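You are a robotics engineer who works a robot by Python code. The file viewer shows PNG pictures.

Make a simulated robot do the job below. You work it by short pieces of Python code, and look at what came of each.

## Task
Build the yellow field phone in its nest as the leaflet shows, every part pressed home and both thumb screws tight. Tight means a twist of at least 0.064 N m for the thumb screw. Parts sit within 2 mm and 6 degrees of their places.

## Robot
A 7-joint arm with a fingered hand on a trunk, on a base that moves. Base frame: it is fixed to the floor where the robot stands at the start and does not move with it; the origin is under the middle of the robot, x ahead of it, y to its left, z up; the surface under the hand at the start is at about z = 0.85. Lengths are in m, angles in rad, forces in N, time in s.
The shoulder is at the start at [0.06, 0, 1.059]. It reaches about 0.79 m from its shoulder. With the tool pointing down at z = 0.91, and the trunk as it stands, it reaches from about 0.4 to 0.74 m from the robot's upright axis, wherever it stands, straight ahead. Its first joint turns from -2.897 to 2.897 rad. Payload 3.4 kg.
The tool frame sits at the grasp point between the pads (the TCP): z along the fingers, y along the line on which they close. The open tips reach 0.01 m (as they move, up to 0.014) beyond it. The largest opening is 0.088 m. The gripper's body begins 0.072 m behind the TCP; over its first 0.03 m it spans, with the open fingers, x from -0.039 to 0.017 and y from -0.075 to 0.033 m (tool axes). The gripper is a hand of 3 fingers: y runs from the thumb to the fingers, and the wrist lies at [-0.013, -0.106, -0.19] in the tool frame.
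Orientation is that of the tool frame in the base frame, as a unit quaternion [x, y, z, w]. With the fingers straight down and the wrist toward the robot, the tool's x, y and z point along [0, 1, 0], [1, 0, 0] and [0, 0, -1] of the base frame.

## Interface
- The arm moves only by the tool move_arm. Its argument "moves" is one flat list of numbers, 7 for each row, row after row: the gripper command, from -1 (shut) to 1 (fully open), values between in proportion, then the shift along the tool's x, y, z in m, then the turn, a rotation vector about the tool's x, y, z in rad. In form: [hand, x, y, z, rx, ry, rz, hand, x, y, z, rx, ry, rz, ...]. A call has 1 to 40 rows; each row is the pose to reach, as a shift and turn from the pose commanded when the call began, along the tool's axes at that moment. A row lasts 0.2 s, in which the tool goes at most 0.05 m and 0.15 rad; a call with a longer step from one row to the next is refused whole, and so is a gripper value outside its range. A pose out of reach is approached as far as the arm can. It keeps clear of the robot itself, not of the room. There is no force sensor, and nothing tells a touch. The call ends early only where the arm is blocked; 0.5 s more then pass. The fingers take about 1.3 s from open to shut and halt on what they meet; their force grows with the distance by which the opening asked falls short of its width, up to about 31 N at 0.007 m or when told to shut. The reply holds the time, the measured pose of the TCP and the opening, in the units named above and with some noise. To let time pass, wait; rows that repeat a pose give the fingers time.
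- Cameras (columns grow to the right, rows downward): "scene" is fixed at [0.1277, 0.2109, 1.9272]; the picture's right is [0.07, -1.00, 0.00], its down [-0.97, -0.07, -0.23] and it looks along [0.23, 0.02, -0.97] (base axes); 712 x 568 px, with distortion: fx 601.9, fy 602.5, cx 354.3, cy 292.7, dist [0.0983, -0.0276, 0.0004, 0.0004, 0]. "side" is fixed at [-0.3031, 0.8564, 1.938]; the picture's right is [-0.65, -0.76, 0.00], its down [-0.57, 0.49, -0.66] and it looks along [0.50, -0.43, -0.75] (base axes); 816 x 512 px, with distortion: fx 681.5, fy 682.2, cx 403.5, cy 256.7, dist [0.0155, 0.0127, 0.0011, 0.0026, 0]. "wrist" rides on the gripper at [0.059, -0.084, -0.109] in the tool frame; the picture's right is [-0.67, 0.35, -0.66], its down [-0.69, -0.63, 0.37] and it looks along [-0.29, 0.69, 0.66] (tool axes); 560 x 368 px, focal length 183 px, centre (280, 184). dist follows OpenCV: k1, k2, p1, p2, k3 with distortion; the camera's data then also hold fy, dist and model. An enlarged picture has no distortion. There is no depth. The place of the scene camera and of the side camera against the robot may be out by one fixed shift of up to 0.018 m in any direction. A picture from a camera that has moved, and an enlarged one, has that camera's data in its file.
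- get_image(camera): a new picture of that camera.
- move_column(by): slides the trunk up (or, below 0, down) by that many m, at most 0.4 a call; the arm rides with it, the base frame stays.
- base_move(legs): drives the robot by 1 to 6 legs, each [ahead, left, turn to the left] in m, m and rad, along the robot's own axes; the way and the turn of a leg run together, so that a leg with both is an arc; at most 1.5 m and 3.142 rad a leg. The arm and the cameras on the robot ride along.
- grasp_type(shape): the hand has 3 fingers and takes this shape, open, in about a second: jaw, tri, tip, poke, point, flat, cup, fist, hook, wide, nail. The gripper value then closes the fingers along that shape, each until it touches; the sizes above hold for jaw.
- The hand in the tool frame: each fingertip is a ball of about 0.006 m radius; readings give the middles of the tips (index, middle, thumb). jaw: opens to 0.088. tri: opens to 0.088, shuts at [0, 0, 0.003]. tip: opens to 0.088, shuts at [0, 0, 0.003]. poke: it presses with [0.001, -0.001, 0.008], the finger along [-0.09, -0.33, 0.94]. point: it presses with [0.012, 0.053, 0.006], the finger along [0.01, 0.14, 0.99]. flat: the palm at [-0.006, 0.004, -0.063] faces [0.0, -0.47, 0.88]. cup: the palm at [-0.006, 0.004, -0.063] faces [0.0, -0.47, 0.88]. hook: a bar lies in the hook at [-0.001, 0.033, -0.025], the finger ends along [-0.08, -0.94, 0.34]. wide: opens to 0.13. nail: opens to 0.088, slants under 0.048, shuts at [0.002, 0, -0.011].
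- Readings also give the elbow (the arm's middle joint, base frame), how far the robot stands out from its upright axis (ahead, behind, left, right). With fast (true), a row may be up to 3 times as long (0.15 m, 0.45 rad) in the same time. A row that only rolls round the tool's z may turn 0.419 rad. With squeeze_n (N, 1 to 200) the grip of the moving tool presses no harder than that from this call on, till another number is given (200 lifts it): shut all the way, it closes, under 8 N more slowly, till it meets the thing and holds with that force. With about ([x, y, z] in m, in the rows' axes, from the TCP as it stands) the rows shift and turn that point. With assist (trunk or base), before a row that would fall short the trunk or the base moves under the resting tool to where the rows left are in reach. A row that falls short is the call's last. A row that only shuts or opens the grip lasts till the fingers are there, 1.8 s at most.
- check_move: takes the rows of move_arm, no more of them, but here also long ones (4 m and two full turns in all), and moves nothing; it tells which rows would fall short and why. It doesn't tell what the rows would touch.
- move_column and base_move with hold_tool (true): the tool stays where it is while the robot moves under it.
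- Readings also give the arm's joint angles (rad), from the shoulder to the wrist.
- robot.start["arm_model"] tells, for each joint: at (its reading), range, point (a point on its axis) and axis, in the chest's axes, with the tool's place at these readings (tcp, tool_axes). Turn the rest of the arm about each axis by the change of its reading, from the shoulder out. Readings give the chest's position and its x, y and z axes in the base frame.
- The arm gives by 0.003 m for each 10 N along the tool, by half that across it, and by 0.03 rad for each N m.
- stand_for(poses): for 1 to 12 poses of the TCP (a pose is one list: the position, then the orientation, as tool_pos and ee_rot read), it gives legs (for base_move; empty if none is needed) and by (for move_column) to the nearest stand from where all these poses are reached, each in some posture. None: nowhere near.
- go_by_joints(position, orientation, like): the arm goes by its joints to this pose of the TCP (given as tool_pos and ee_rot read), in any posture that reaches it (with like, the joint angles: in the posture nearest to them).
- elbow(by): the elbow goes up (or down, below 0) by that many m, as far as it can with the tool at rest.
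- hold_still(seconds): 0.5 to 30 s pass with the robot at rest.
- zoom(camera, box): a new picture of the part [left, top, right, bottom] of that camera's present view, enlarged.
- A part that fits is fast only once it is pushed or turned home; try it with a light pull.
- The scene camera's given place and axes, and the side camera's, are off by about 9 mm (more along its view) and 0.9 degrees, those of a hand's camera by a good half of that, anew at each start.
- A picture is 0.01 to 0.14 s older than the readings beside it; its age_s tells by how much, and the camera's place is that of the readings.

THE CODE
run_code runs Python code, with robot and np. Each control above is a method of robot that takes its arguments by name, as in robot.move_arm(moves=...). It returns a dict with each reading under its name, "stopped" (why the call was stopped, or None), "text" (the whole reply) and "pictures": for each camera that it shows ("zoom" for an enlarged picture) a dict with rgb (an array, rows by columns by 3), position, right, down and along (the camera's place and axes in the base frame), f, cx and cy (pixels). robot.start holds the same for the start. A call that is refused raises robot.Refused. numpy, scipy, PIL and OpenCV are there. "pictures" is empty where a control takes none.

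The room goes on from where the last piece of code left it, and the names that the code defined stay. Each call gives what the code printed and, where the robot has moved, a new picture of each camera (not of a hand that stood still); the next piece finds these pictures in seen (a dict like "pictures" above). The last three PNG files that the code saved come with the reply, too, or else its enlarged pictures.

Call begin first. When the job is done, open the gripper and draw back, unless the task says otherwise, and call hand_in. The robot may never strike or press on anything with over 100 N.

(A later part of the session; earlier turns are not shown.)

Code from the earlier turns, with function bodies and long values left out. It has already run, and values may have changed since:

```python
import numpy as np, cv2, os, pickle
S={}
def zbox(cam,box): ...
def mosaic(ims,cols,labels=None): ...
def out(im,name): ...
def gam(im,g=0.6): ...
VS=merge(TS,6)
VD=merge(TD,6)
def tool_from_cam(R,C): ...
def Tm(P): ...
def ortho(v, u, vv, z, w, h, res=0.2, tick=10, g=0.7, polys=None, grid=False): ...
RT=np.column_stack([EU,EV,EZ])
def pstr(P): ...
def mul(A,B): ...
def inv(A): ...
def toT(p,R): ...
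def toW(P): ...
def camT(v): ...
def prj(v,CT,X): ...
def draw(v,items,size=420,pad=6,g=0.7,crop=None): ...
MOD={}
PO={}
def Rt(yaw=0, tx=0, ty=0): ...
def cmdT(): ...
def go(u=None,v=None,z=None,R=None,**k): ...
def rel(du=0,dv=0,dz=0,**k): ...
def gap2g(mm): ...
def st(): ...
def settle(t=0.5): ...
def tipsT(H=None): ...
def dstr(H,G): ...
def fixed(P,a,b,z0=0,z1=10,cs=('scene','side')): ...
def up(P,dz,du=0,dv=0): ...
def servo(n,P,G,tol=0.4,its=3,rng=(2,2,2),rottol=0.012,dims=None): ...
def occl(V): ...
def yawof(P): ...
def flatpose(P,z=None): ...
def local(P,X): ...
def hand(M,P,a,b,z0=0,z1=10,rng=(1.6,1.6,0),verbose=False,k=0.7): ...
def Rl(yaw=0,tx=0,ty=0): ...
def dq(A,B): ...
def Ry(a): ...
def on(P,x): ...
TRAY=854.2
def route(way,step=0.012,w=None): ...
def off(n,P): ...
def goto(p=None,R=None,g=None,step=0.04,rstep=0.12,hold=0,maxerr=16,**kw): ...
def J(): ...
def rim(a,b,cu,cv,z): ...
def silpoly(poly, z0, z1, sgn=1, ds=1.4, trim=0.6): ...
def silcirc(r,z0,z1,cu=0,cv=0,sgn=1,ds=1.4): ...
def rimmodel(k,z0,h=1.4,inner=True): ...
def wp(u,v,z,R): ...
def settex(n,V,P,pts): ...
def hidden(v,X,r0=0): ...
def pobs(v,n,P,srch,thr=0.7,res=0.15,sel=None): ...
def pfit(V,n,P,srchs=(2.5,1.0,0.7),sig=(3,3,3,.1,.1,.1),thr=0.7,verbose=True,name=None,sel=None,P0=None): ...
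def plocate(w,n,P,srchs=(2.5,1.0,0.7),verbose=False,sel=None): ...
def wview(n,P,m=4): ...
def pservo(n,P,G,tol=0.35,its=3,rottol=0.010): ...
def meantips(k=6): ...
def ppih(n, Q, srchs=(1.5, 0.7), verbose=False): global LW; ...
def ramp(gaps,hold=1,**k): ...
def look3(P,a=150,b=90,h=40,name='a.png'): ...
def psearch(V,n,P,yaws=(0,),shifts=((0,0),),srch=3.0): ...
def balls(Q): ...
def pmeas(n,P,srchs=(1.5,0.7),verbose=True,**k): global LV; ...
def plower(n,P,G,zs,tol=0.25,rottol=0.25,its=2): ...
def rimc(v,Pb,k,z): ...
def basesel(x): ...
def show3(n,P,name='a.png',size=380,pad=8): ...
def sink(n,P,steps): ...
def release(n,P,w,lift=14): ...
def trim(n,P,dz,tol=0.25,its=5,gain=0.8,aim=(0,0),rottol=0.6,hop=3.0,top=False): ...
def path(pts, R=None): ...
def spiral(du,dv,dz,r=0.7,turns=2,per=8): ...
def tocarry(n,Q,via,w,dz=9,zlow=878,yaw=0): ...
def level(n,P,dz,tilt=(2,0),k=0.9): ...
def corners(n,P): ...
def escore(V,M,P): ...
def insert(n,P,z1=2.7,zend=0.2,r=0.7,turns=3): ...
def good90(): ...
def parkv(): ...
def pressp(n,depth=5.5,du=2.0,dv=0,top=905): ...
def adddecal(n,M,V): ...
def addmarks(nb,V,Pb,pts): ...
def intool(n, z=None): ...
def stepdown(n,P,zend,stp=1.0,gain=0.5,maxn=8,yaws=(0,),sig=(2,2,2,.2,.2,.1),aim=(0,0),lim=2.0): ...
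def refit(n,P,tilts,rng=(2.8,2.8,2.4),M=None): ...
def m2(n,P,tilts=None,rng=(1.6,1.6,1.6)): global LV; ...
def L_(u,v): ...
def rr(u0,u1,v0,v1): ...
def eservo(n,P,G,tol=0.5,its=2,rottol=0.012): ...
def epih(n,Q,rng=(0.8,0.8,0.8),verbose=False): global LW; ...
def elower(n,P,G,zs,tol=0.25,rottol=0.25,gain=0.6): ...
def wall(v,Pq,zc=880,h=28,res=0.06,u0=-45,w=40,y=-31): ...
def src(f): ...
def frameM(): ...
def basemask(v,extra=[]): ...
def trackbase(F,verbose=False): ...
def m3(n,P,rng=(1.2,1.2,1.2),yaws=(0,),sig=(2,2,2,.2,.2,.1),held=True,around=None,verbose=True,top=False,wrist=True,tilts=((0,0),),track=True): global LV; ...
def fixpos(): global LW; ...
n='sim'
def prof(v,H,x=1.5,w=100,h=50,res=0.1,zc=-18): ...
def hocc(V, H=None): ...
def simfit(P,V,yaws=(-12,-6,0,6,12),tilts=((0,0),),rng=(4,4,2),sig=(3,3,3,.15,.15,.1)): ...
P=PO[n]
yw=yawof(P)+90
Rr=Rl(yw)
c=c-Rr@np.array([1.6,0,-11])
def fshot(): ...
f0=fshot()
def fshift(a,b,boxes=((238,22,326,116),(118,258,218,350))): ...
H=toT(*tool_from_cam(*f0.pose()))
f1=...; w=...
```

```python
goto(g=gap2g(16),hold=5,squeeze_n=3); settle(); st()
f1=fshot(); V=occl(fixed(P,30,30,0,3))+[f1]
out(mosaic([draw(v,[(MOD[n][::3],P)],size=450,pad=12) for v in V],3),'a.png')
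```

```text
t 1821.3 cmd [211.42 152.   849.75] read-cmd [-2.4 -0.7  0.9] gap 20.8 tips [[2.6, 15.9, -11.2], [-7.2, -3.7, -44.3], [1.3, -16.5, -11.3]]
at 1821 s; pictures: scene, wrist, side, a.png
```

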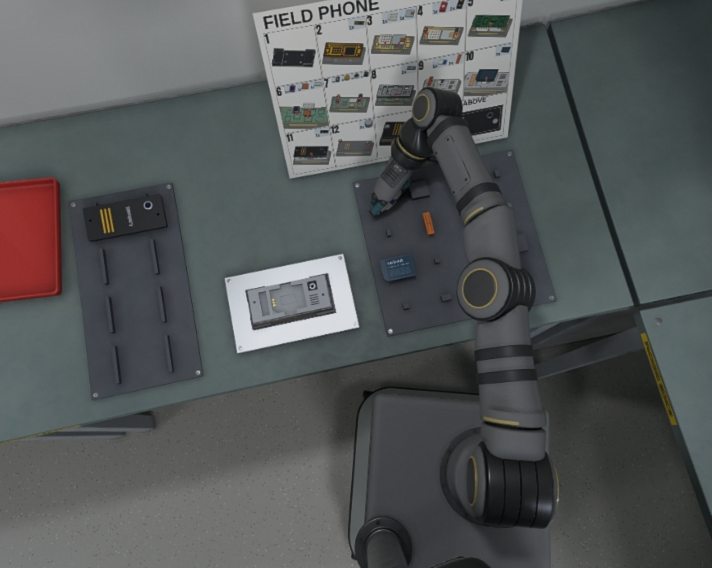

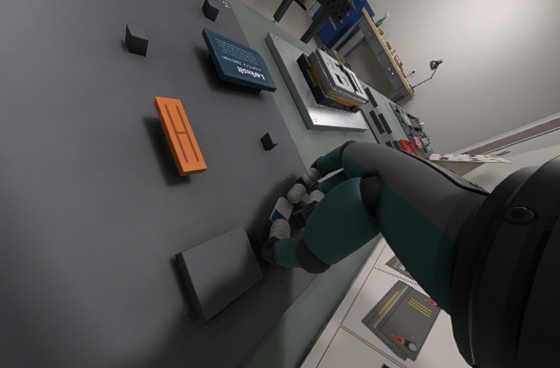

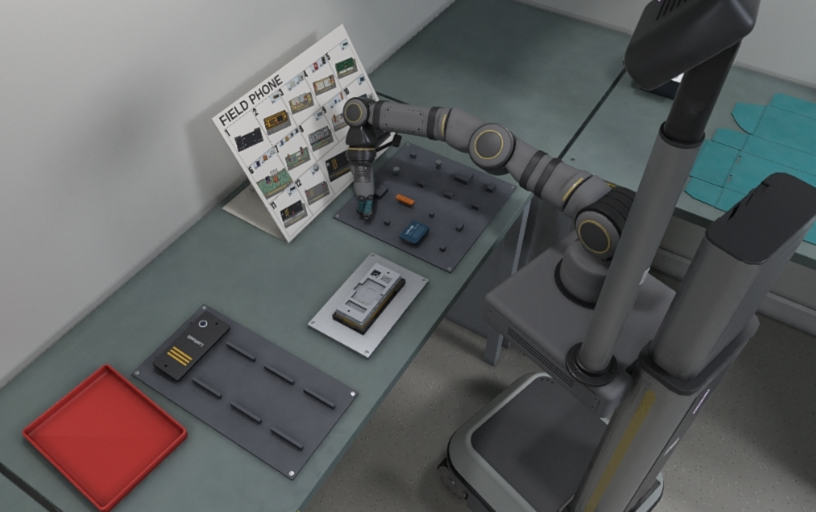

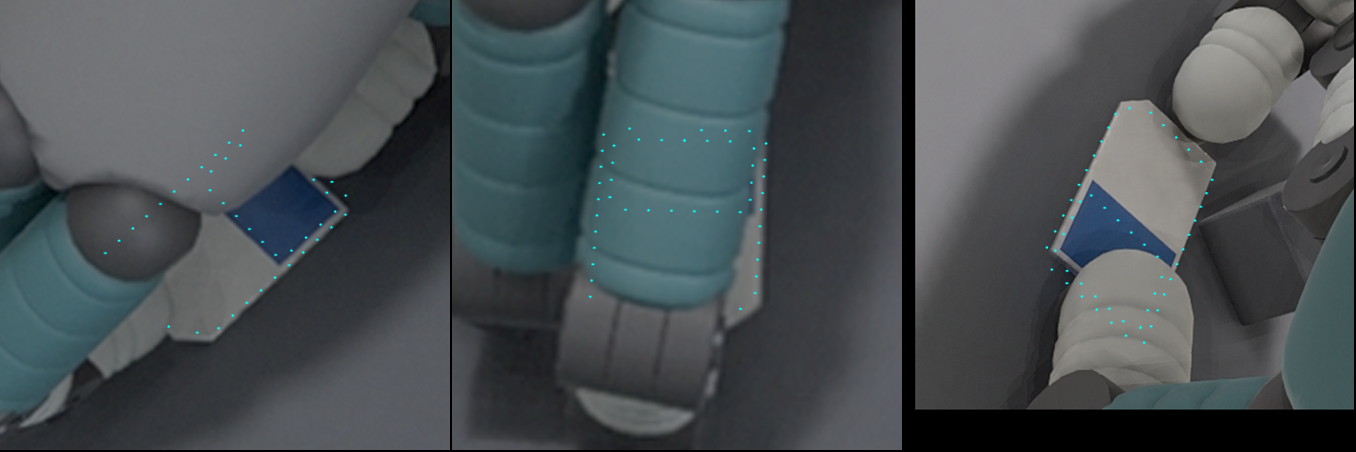

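```python
rel(0.6,-1.0,4.5,step=0.0015); settle(1.0); st()
def simw(Qg,yaws=(0,),rng=(1.6,1.6,1.2),tilts=((0,0),)):
    # the SIM in the tool frame, from the wrist picture
    global LW
    LW=fshot(); H=toT(*tool_from_cam(*LW.pose())); hocc([LW],H)
    Pq=simfit(mul(H,Qg),[LW],yaws=yaws,rng=rng,tilts=tilts,sig=(1.5,1.5,1.5,.2,.2,.1)); LW.Q=Pq; return mul(inv(H),Pq)
Q0=mul(inv(w.H),P); print(pstr(Q0))
Q=simw(Q0,tilts=((0,0),(8,0),(-8,0))); print(dq(Q0,Q))
V=occl(fixed(P,30,30,0,3))+[LW]
out(mosaic([draw(v,[(MOD[n][::3],LW.Q)],size=450,pad=12) for v in V],3),'a.png')
```

```text
t 1823.7 cmd [212.02 151.   854.25] read-cmd [ 0.2 -0.5  0.9] gap 16.9 tips [[2.1, 13.8, -9.5], [-6.6, -3.1, -39.8], [2.2, -14.0, -10.8]]
(2.58 -0.70 -4.49 | 179.81 0.07 yaw -90.11)
sim 0.95 (214.65 148.93 857.88 | -3.14 -3.42 yaw 32.08) ['wrist 66/75 0.03'] sd [1.04 0.07 1.03]
shift [ 0.46 -1.13  1.88] turn [ 3.4  3.1 -0.8]
at 1824 s; pictures: scene, wrist, side, a.png
```

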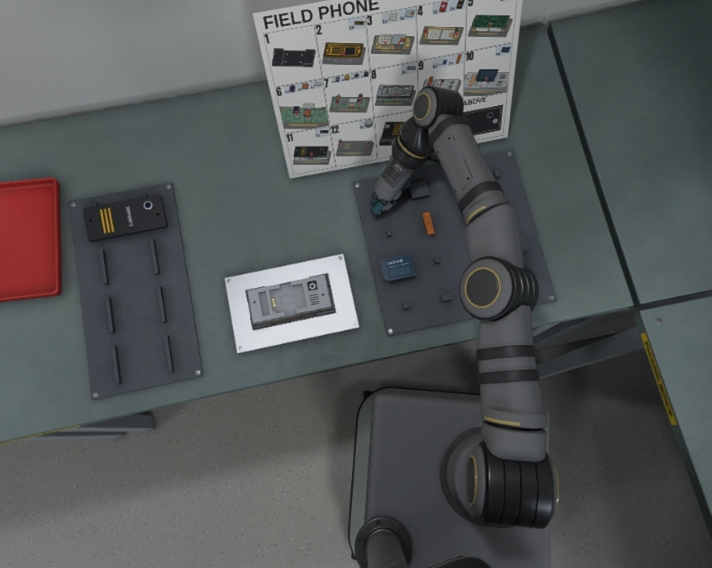

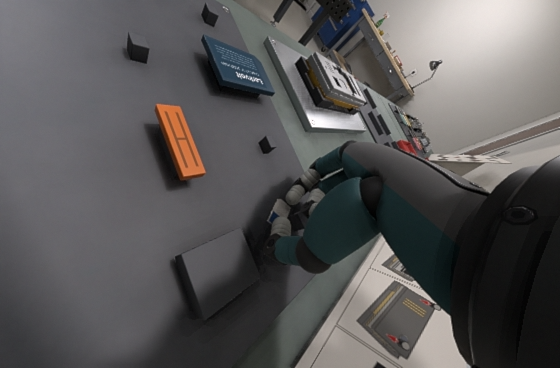

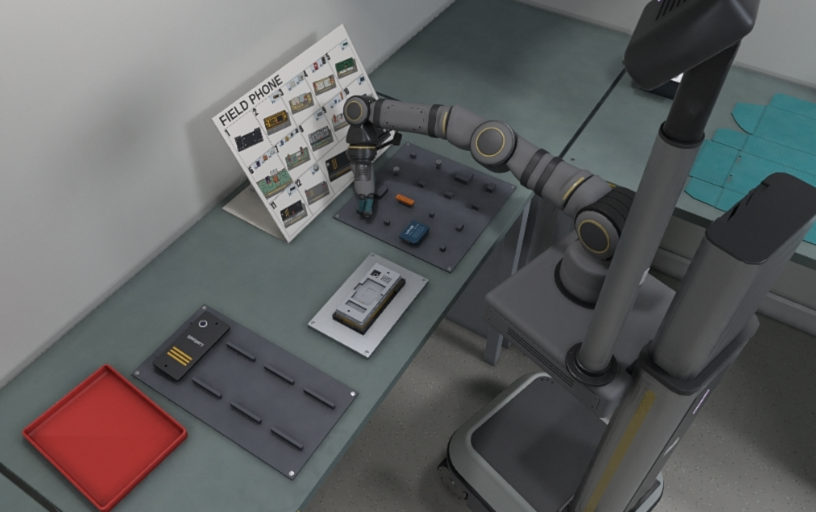

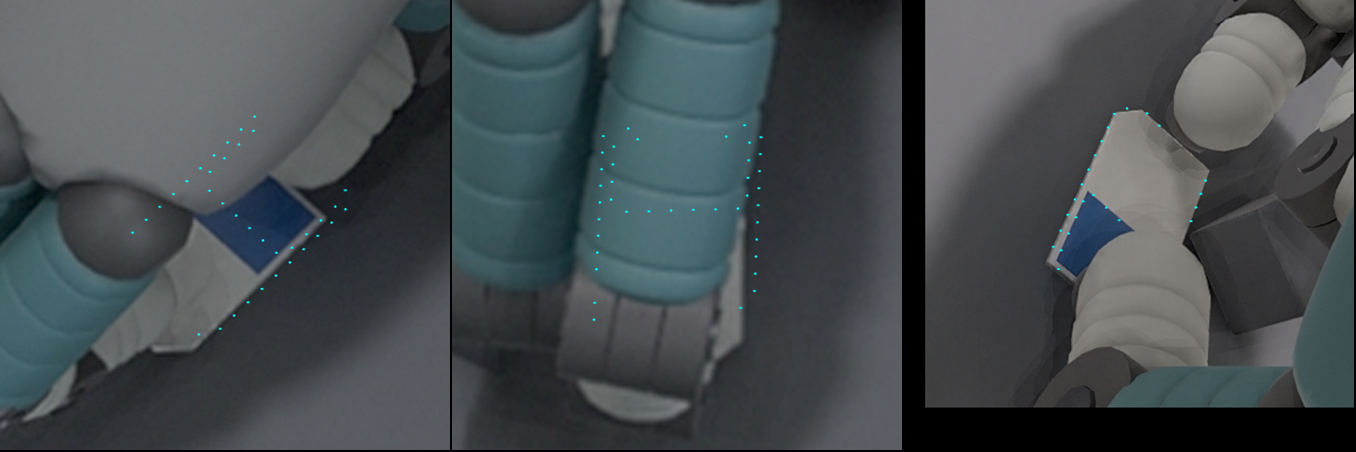

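```python
V2=hocc([V[0]]); Qs=simfit(P,V2,yaws=(-3,0,3),rng=(2,2,0),sig=(3,3,.05,.002,.002,.1))
ramp([26],hold=5); st()
V=hocc(fixed(P,30,30,0,3)[:1]); Qs=simfit(Qs,V,yaws=(-3,0,3),rng=(2,2,0),sig=(3,3,.05,.002,.002,.1))
f1=fshot(); out(mosaic([draw(v,[(MOD[n][::3],Qs)],size=450,pad=12) for v in V+[f1]],3),'a.png')
```

```text
sim 0.66 (211.91 148.99 854.20 | 0.00 -0.01 yaw 33.61) ['scene 59/108 0.05'] sd [0.07 0.07 0.05]
t 1825.6 cmd [212.02 151.   854.25] read-cmd [ 0.3 -0.5  0.8] gap 25.4 tips [[1.0, 19.5, -9.9], [-6.6, -3.1, -39.8], [2.5, -19.4, -10.4]]
sim 0.61 (211.89 148.99 854.20 | 0.01 -0.01 yaw 33.56) ['scene 69/138 0.06'] sd [0.06 0.06 0.05]
at 1826 s; pictures: scene, wrist, side, a.png
```

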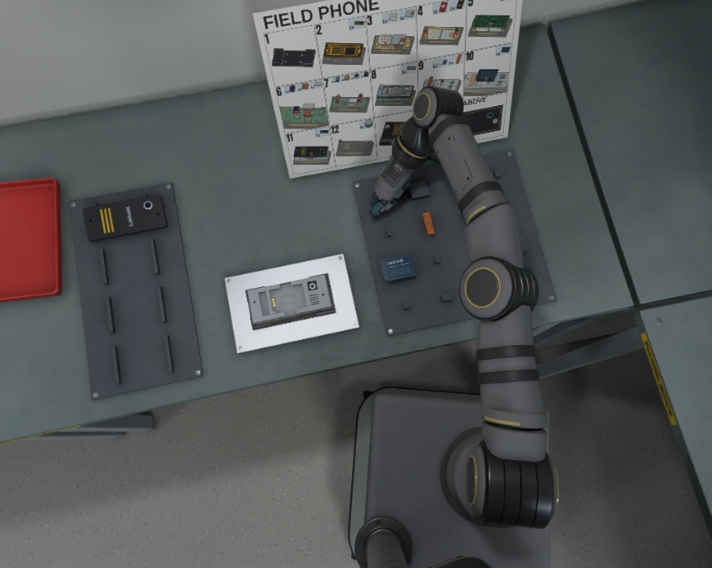

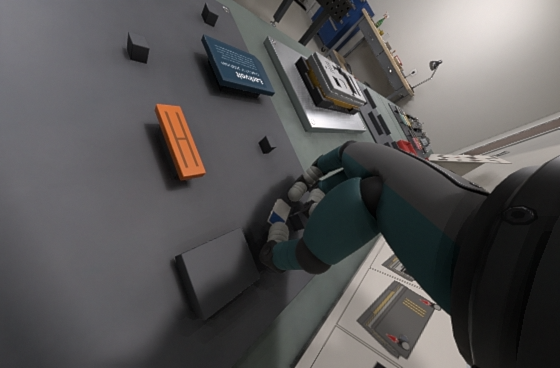

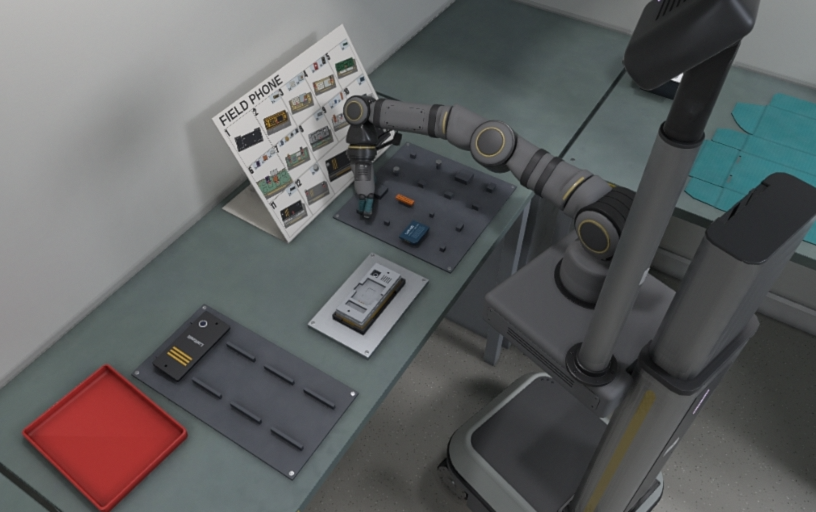

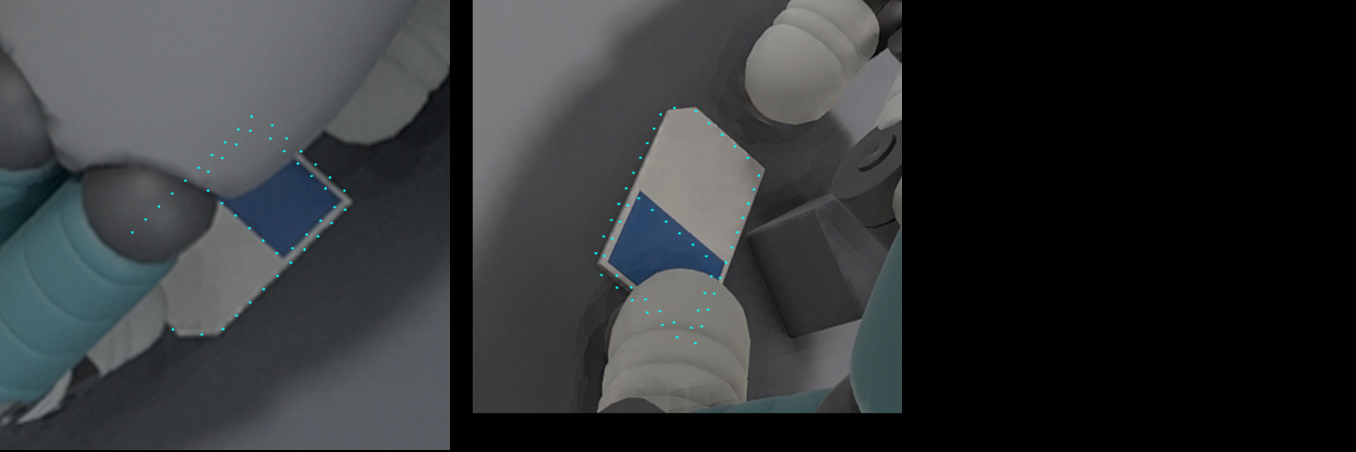

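```python
def simtry(yawoff=90,tx=0,ty=0,defl=0.7,sq=5,gapc=13,gapo=26,du=0,dv=0.3,lift=8,surf=TRAY,close=True):
    global f0,f1,Rr,c,w
    n='sim'; P=PO[n]; yw=yawof(P)+yawoff; Rr=Rl(yw,tx,ty); c=on(P,(du,dv,0)); c[2]=surf+6.6; c=c-Rr@np.array([1.6,0,-11])
    if Tm(S['cp'])[2]<c[2]+4: go(z=c[2]+4.5,step=0.002)
    if abs(S['g']-gap2g(gapo))>0.01: ramp([gapo],hold=4)
    go(c[0],c[1],c[2]+4,RT@Rr,step=0.004,rstep=0.04); settle()
    w=servo(n,P,(Rr,c+[0,0,4]),tol=0.5,its=2); f0=fshot()
    for k,dz in enumerate((-2.2,-0.8,-0.7,-0.7,-0.7,-0.7,-0.7,-0.7,-0.7)):
        e=(c-w.H[1])[:2]*(0.5 if k<2 else 0)
        rel(e[0],e[1],dz,step=0.001); settle(); f1=fshot(); s=fshift(f0,f1); w=hand(MOD[n],P,29,19,0,1,rng=(1.6,1.6,1.2))
        print('cmd z %.1f'%Tm(S['cp'])[2],'read %.1f'%Tm(S['p'])[2],s,dstr(w.H,(Rr,c)))
        if w.H[1][2]-c[2]<0.45-defl and max(np.hypot(*s[0][:2]),np.hypot(*s[1][:2]))>2 or max(np.hypot(*s[0][:2]),np.hypot(*s[1][:2]))>10: break
    if close:
        goto(g=gap2g(gapc),hold=5,squeeze_n=sq); settle(); st(); f1=fshot()
PO[n]=flatpose(Qs,TRAY); P=PO[n]
simtry(defl=0.8)
g0=S['r']['finger_gap']*1000
if g0>18:
    rel(dz=8,step=0.008); settle(); st()
f2=fshot(); out(mosaic([gam(f.rgb,0.6) for f in (f1,f2)],2),'a.png')
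```

```text
servo 2 d=[-1.97 -0.2  -0.49] rot(mrad)=[ 0.9  1.1 -3.9]
cmd z 851.1 read 852.4 [(0.1, -0.0, 0.92), (0.1, 0.1, 0.78)] d=[-0.13  0.09  2.  ] rot(mrad)=[ 2.2 -0.6 -1.8]
cmd z 850.3 read 852.4 [(0.1, -0.1, 0.92), (0.1, 0.1, 0.78)] d=[-0.02  0.15  2.08] rot(mrad)=[ 2.3 -0.6 -1.8]
cmd z 849.6 read 850.5 [(1.2, 0.2, 0.89), (0.0, 0.0, 0.83)] d=[-0.49 -0.86  0.99] rot(mrad)=[ 2.1  1.5 -4.2]
cmd z 848.9 read 849.8 [(2.8, -1.8, 0.9), (-0.3, 0.9, 0.83)] d=[-0.12 -0.54  0.78] rot(mrad)=[-0.9  3.5 -3. ]
cmd z 848.2 read 850.1 [(-0.4, 1.5, 0.89), (-0.7, 1.7, 0.79)] d=[ 0.03 -0.8   1.56] rot(mrad)=[-0.5  4.6 -3. ]
cmd z 847.5 read 849.9 [(1.9, -0.3, 0.89), (0.4, 0.5, 0.82)] d=[ 0.09 -0.77  1.09] rot(mrad)=[-0.5  4.8 -3.4]
cmd z 846.8 read 850.0 [(1.6, -0.2, 0.89), (0.2, 0.5, 0.83)] d=[-0.01 -0.83  1.1 ] rot(mrad)=[-0.4  5.1 -3.8]
cmd z 846.1 read 850.3 [(1.1, 0.3, 0.9), (0.1, 0.5, 0.82)] d=[ 0.18 -0.8   1.39] rot(mrad)=[-0.4  5.5 -4. ]
cmd z 845.4 read 850.1 [(1.7, -0.1, 0.88), (0.9, -0.1, 0.84)] d=[-0.49 -0.98  0.69] rot(mrad)=[ 0.2  6.  -6.3]
t 1841.1 cmd [210.71 150.52 845.4 ] read-cmd [-0.2  0.   4.3] gap 21.6 tips [[2.4, 16.1, -12.0], [-7.6, -3.0, -46.7], [1.7, -16.0, -12.0]]
t 1842.5 cmd [210.71 150.52 853.4 ] read-cmd [ 0.7  0.2 -0.2] gap 13.7 tips [[2.9, 10.7, -11.7], [-7.5, -2.8, -40.8], [1.0, -12.1, -12.0]]
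at 1842 s; pictures: scene, wrist, side, a.png
```

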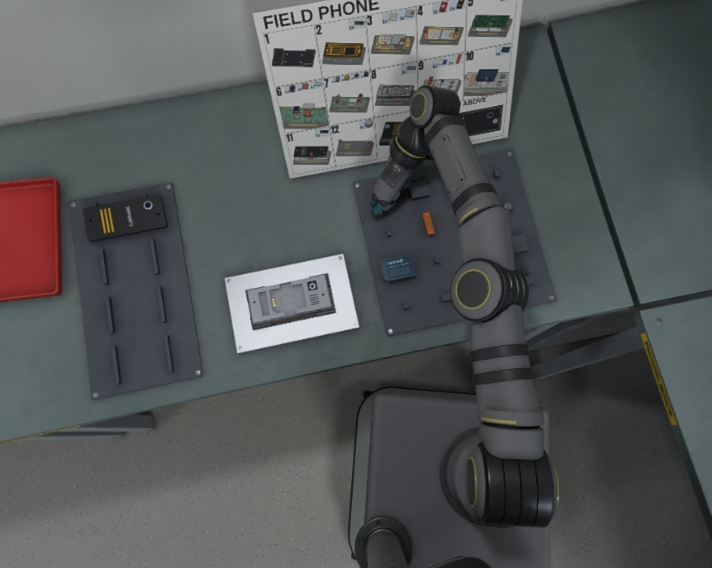

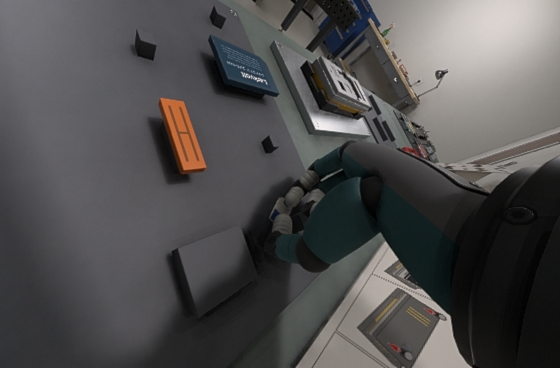

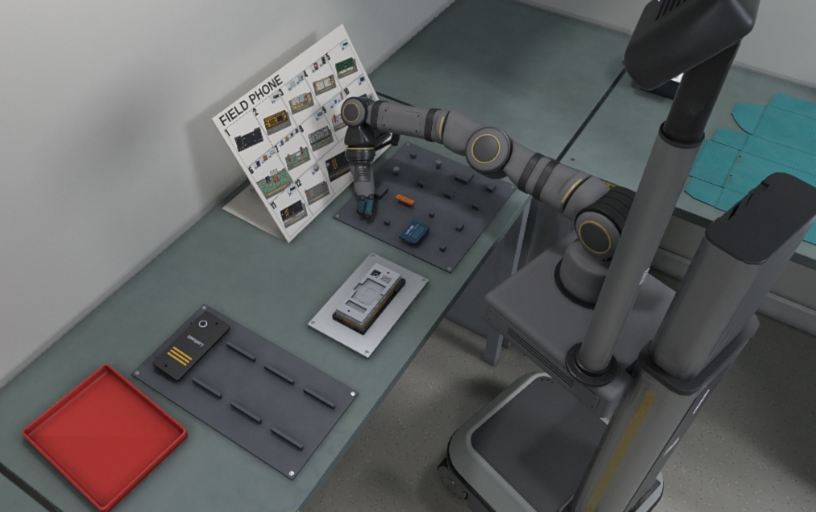

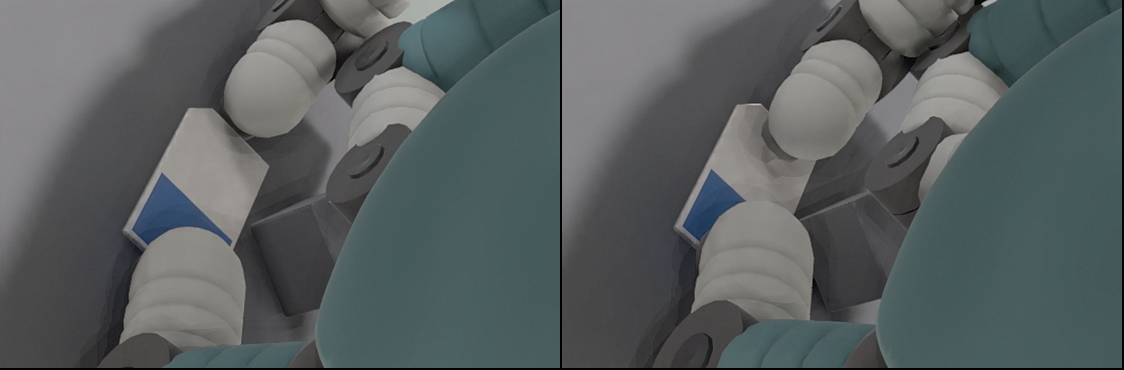

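```python
ramp([26],hold=5); rel(dz=20,step=0.005); settle()
V=hocc(fixed(P,30,30,0,3)[:1]); Qs=simfit(P,V,yaws=(-6,-3,0,3),rng=(2.4,2.4,0),sig=(3,3,.05,.002,.002,.1)); PO[n]=flatpose(Qs,TRAY)
out(ortho(VS,310,55,854.2,330,320,0.33,tick=20),'a.png')
out(np.vstack([np.hstack([ortho(v,175,185,854.2,50,50,0.1) for v in (VS,VD)]),np.hstack([ortho(v,175,-73,854.2,50,50,0.1) for v in (VS,VD)])]),'b.png')
```

```text
sim 0.92 (210.12 147.83 854.20 | -0.00 0.01 yaw 33.48) ['scene 92/129 0.08'] sd [0.05 0.06 0.05]
at 1846 s; pictures: scene, wrist, side, a.png, b.png
```

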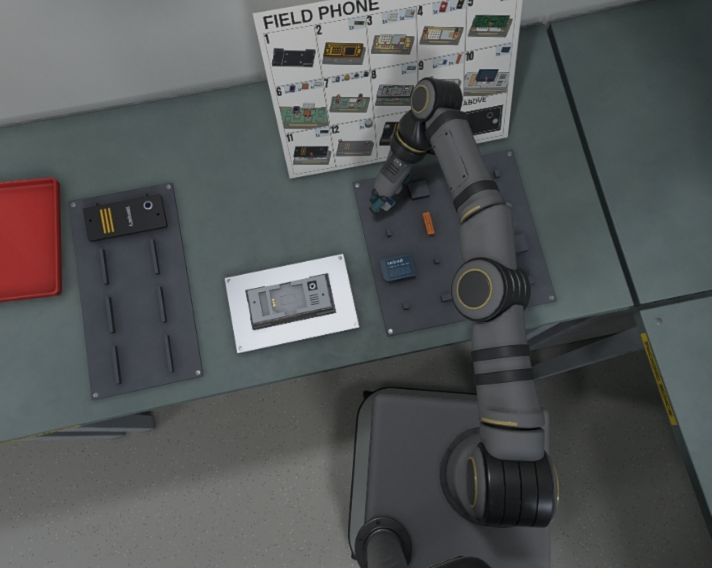

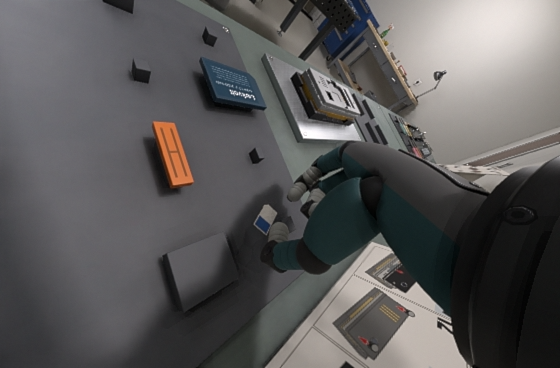

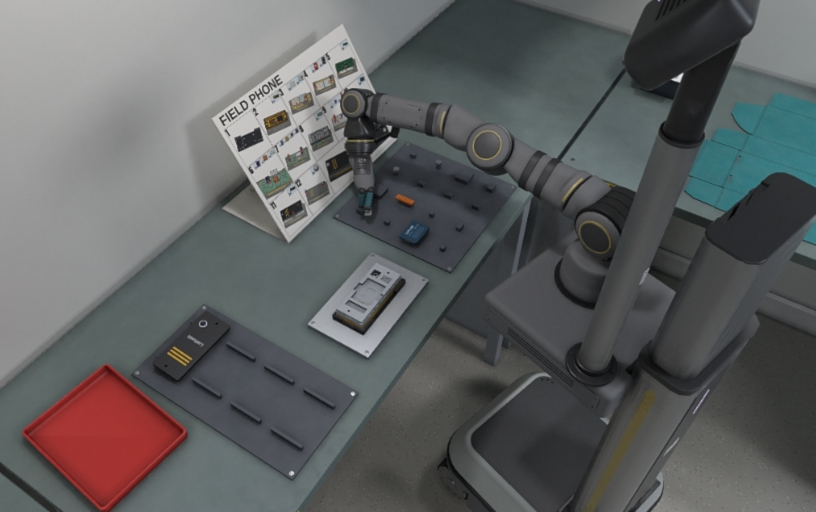

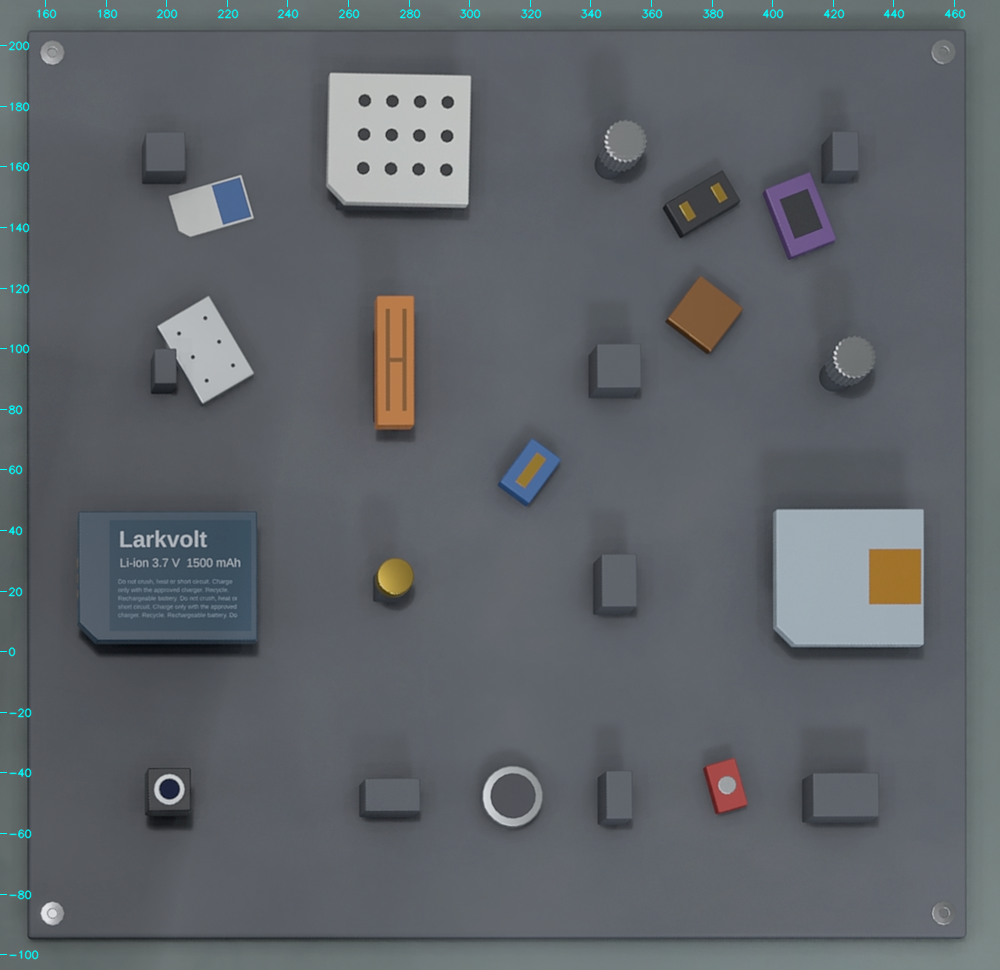

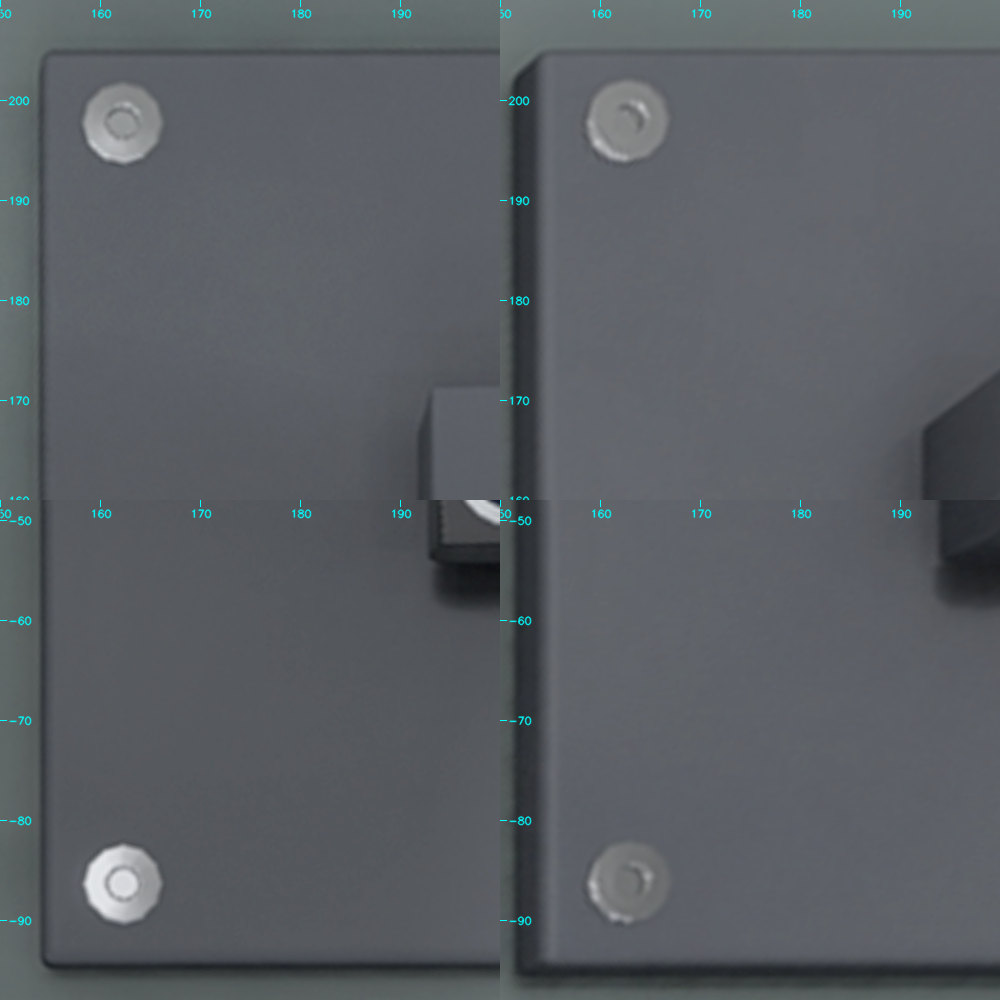

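```python
def simdown(yawoff=90,tx=0,ty=0,over=2.3,gapo=26,du=0,dv=0.3,surf=TRAY):
    global Rr,c,w
    n='sim'; P=PO[n]; yw=yawof(P)+yawoff; Rr=Rl(yw,tx,ty); c=on(P,(du,dv,0)); c[2]=surf+6.6; c=c-Rr@np.array([1.6,0,-11])
    if Tm(S['cp'])[2]<c[2]+4: go(z=c[2]+4.5,step=0.002)
    if abs(S['g']-gap2g(gapo))>0.01: ramp([gapo],hold=4)
    go(c[0],c[1],max(c[2]+4,Tm(S['cp'])[2]),RT@Rr,step=0.004,rstep=0.04); go(z=c[2]+4,step=0.004); settle()
    w=servo(n,P,(Rr,c+[0,0,4]),tol=0.6,its=2); e=(c-w.H[1])[:2]*0.5
    rel(e[0],e[1],c[2]+0.5-over-Tm(S['cp'])[2],step=0.0012); settle(); w=hand(MOD[n],P,29,19,0,1,rng=(1.6,1.6,1.2)); print(dstr(w.H,(Rr,c))); st()
P=PO[n]; simdown()
goto(g=gap2g(18),hold=5,squeeze_n=2.5); settle(); st()
Q0=mul(inv(w.H),P); Q=simw(Q0); print(dq(Q0,Q))
rel(-1,-10,0,step=0.002); settle(); st(); Q1=simw(Q); print(dq(Q,Q1))
V=hocc(fixed(LW.Q,30,30,0,3))+[LW]; out(mosaic([draw(v,[(MOD[n][::3],LW.Q)],size=450,pad=12) for v in V],3),'a.png')
```

```text
servo 0 d=[-0.11  0.39 -0.24] rot(mrad)=[ 0.4  1.2 -1.4]
d=[ 0.85 -0.39  1.78] rot(mrad)=[ 0.6  4.1 -2.2]
t 1851.5 cmd [209.12 149.22 848.  ] read-cmd [-0.7 -1.1  1.9] gap 26.1 tips [[0.8, 17.8, -11.5], [-7.7, -3.0, -39.5], [2.1, -19.9, -11.2]]
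t 1853.5 cmd [209.12 149.22 848.  ] read-cmd [-0.8 -1.   1.4] gap 22.4 tips [[2.6, 16.0, -11.2], [-7.7, -2.8, -43.9], [1.9, -16.7, -12.0]]
sim 0.98 (208.67 147.19 853.54 | 0.96 -0.82 yaw 33.38) ['wrist 89/92 0.02'] sd [0.73 0.05 0.73]
shift [-0.29  1.03  0.26] turn [ 0.7 -1.   0.1]
t 1855.6 cmd [208.12 139.22 848.  ] read-cmd [0.1 1.2 1.9] gap 21.9 tips [[2.6, 16.0, -11.2], [-7.7, -2.8, -43.9], [0.9, -16.9, -12.2]]
sim 0.98 (207.90 137.19 853.29 | 1.03 -0.93 yaw 34.76) ['wrist 92/95 0.02'] sd [0.74 0.05 0.75]
shift [-0.32 -0.39  0.01] turn [ 0.  -0.  -1.3]
at 1856 s; pictures: scene, wrist, side, a.png
```

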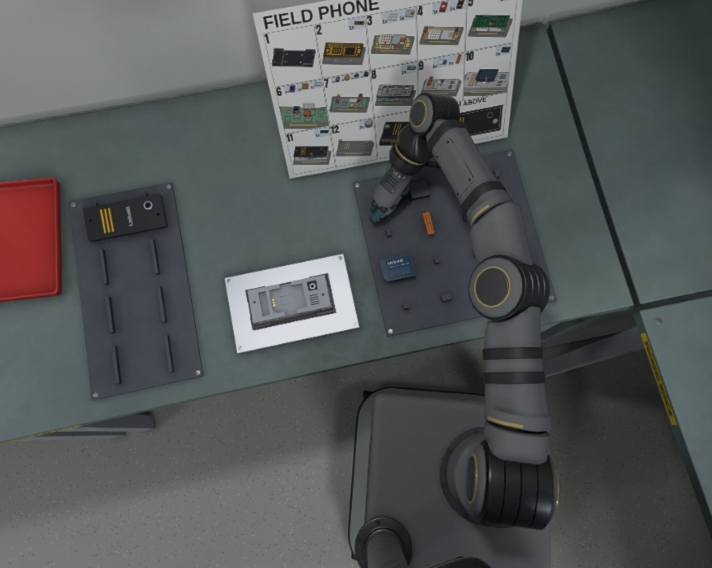

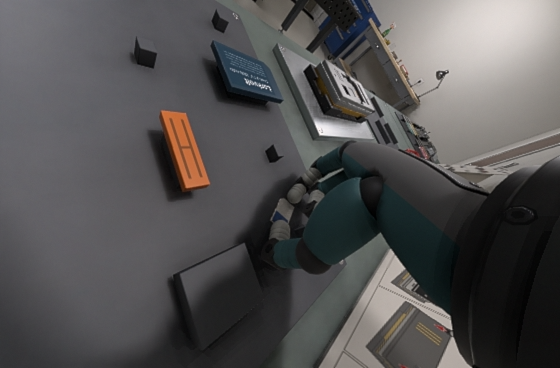

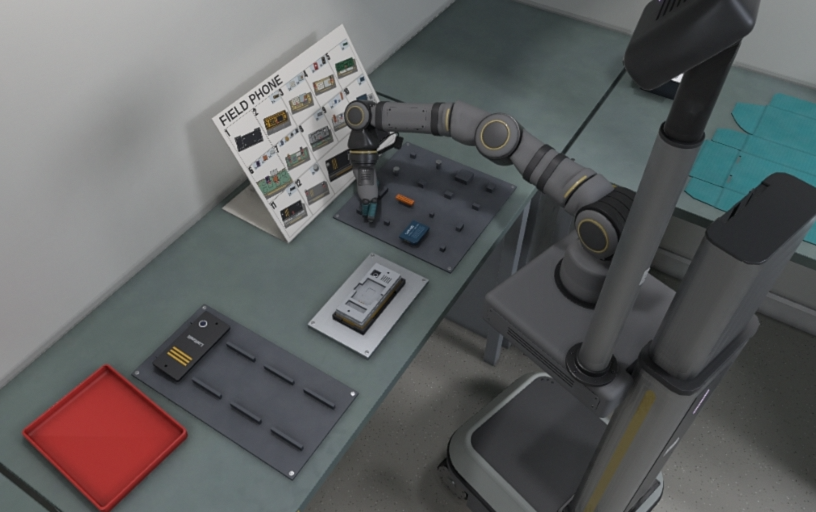

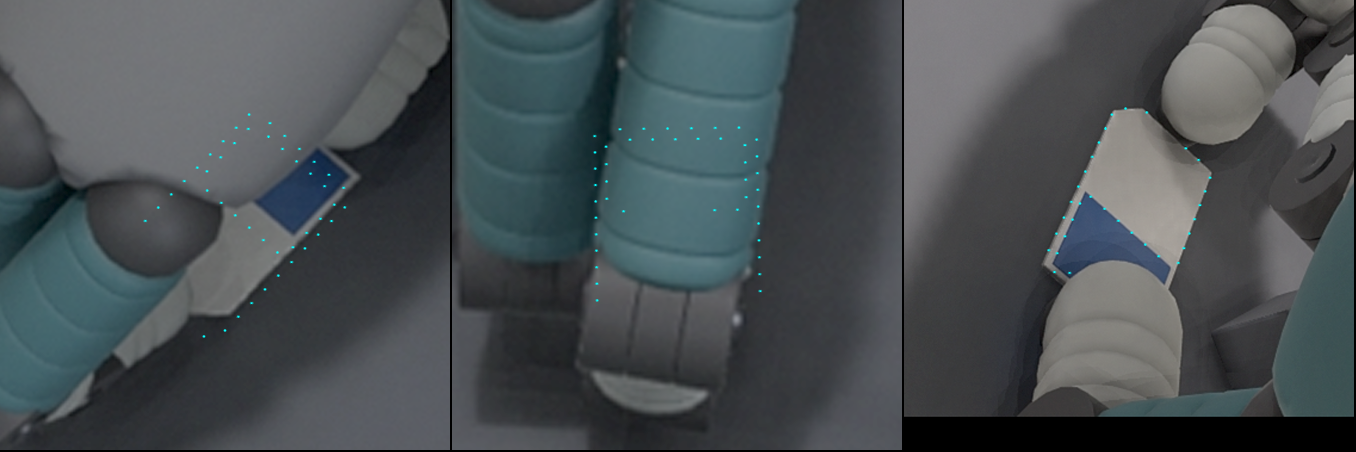

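```python
Q=Q1
for (u_,v_,yw_) in ((204,130,110),(195,126,95),(176,126,89)):
    go(u_,v_,None,Rt(yw_),step=0.003,rstep=0.04); settle(); st(); Q1=simw(Q); print(dq(Q,Q1)); Q=Q1
    if S['r']['finger_gap']<0.0195: break
J()
V=hocc(fixed(LW.Q,40,40,0,3)); P=simfit(flatpose(LW.Q,TRAY),V[:1],yaws=(-2,0,2),rng=(3.2,3.2,0),sig=(3,3,.05,.002,.002,.1))
out(mosaic([draw(v,[(MOD[n][::3],P)],size=450,pad=16) for v in V]+[draw(LW,[(MOD[n][::3],LW.Q)],size=450,pad=12)],3),'a.png')
```

```text
t 1857.9 cmd [204. 130. 848.] read-cmd [-0.2  0.1  1.7] gap 21.5 tips [[1.7, 15.3, -10.7], [-7.7, -2.8, -43.9], [0.9, -16.9, -12.2]]
sim 0.98 (203.50 129.67 851.47 | 1.41 -1.74 yaw 21.14) ['wrist 85/88 0.02'] sd [0.71 0.17 0.74]
shift [-0.47  0.01  0.24] turn [ 0.5 -0.6  0.2]
t 1860.3 cmd [195. 126. 848.] read-cmd [0.8 0.4 1.9] gap 21.1 tips [[1.7, 15.3, -10.7], [-7.7, -2.8, -43.9], [0.9, -16.9, -12.2]]
sim 0.98 (194.38 127.00 852.74 | 1.39 -1.77 yaw 6.77) ['wrist 83/88 0.02'] sd [0.67 0.37 0.76]
shift [ 0.01 -0.33 -0.24] turn [ 0.2  0.1 -0.6]
t 1862.5 cmd [176. 126. 848.] read-cmd [-0.1 -0.4  2.2] gap 21.0 tips [[1.7, 15.3, -10.7], [-7.7, -2.8, -43.9], [0.9, -16.9, -12.2]]
sim 0.97 (175.76 125.54 853.08 | 1.29 -2.06 yaw 0.29) ['wrist 83/88 0.02'] sd [0.64 0.44 0.77]
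shift [ 0.28 -0.29 -0.31] turn [0.3 0.2 0.5]
joints [0.305, 1.066, 0.866, 1.353, -0.108, 0.958, -1.553]
sim 0.91 (177.72 124.45 854.20 | 0.01 -0.00 yaw 1.40) ['scene 80/107 0.06'] sd [0.07 0.06 0.05]
at 1863 s; pictures: scene, wrist, side, a.png
```

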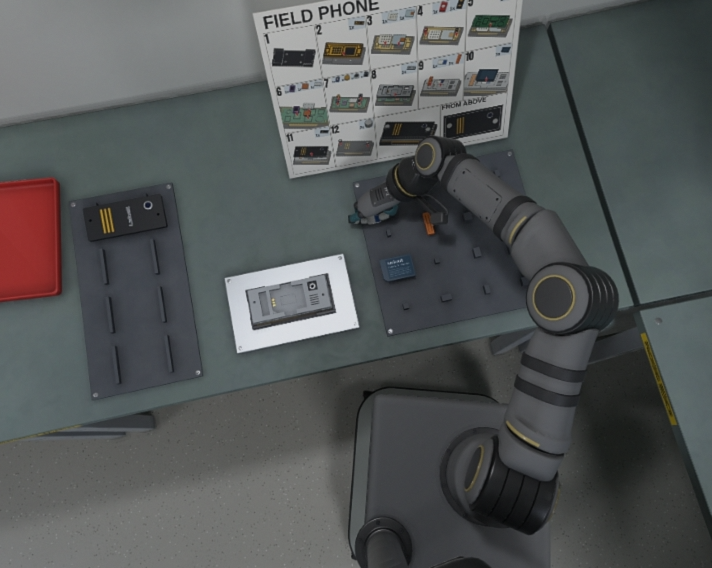

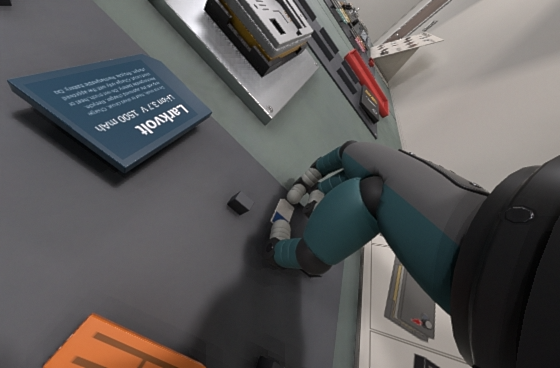

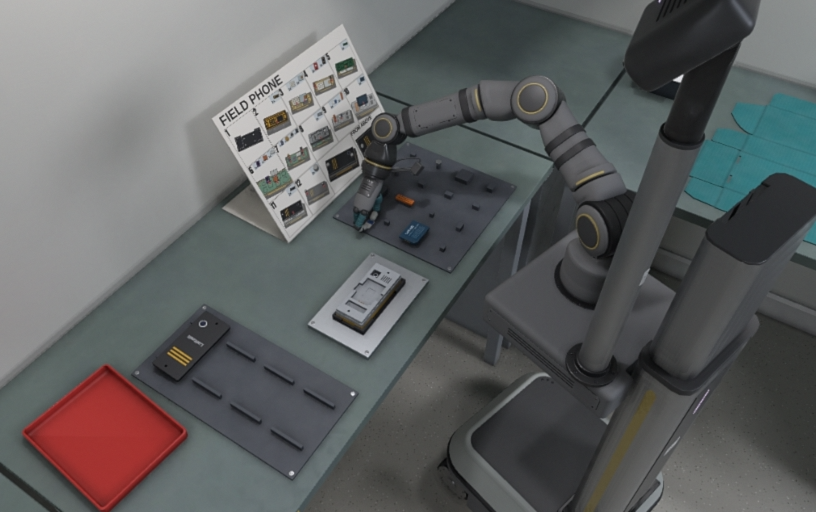

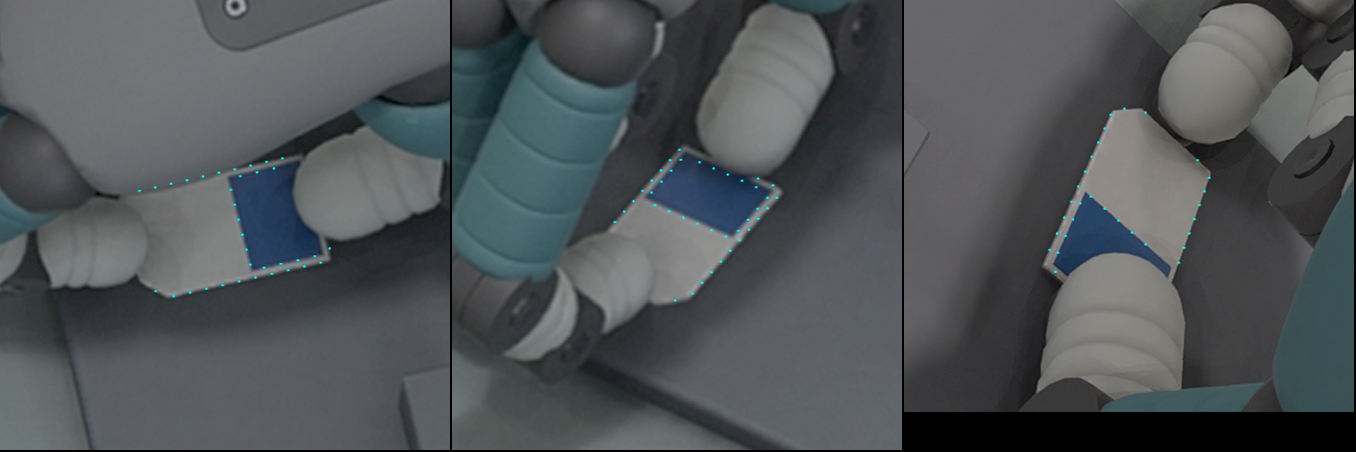

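```python
rel(-15.5,0,0,step=0.002); settle(); st(); Q1=simw(Q); print(dq(Q,Q1)); Q=Q1
V=hocc(fixed(LW.Q,40,40,0,3)); P=simfit(flatpose(LW.Q,TRAY),V,yaws=(-2,0,2),rng=(3.2,3.2,0.8),sig=(3,3,1,.05,.05,.1))
def turnabout(pt,Rot_,**k):
    # turn the commanded pose about a table-frame point
    C=cmdT(); pt=np.array(pt,float); C2=(Rot_@C[0],Rot_@(C[1]-pt)+pt); p_,R_=toW(C2); k.setdefault('step',0.002); k.setdefault('rstep',0.015); goto(p_,R_,**k); settle()
turnabout(on(P,(14,0,0)),Ry(-1.8)); st(); Q1=simw(Q); print(dq(Q,Q1)); Q=Q1
V=hocc(fixed(P,40,40,0,3)); P=simfit(P,V,yaws=(0,),rng=(1.6,1.6,0.8),sig=(3,3,1,.05,.05,.1))
out(mosaic([draw(v,[(MOD[n][::3],P)],size=450,pad=16) for v in V]+[draw(LW,[(MOD[n][::3],LW.Q)],size=450,pad=12)],3),'a.png')
```

```text
t 1865.2 cmd [160.5 126.  848. ] read-cmd [0.2 0.8 0.2] gap 20.5 tips [[2.4, 15.5, -11.5], [-7.7, -2.8, -43.9], [2.3, -16.5, -11.6]]
sim 0.98 (159.77 124.55 852.83 | 0.55 -2.21 yaw -3.73) ['wrist 86/90 0.02'] sd [0.57 0.39 0.69]
shift [ 0.48  0.79 -0.49] turn [0.1 0.6 4. ]
sim 1.91 (161.68 124.01 854.39 | 0.42 -1.93 yaw -2.95) ['scene 79/107 0.07', 'side 79/102 0.09'] sd [0.08 0.08 0.16]
t 1866.7 cmd [160.72 126.   847.53] read-cmd [0.7 0.6 1.2] gap 20.3 tips [[2.4, 15.5, -11.5], [-7.7, -2.8, -43.9], [2.3, -16.5, -11.6]]
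sim 0.98 (160.17 123.53 853.64 | 1.16 -2.88 yaw -3.28) ['wrist 87/90 0.02'] sd [0.55 0.39 0.71]
shift [-0.23 -0.11 -0.12] turn [-0.9 -0.7 -0.7]
sim 1.92 (161.70 123.88 854.38 | 0.88 -2.37 yaw -2.47) ['scene 78/108 0.08', 'side 76/105 0.10'] sd [0.08 0.08 0.16]
at 1867 s; pictures: scene, wrist, side, a.png
```

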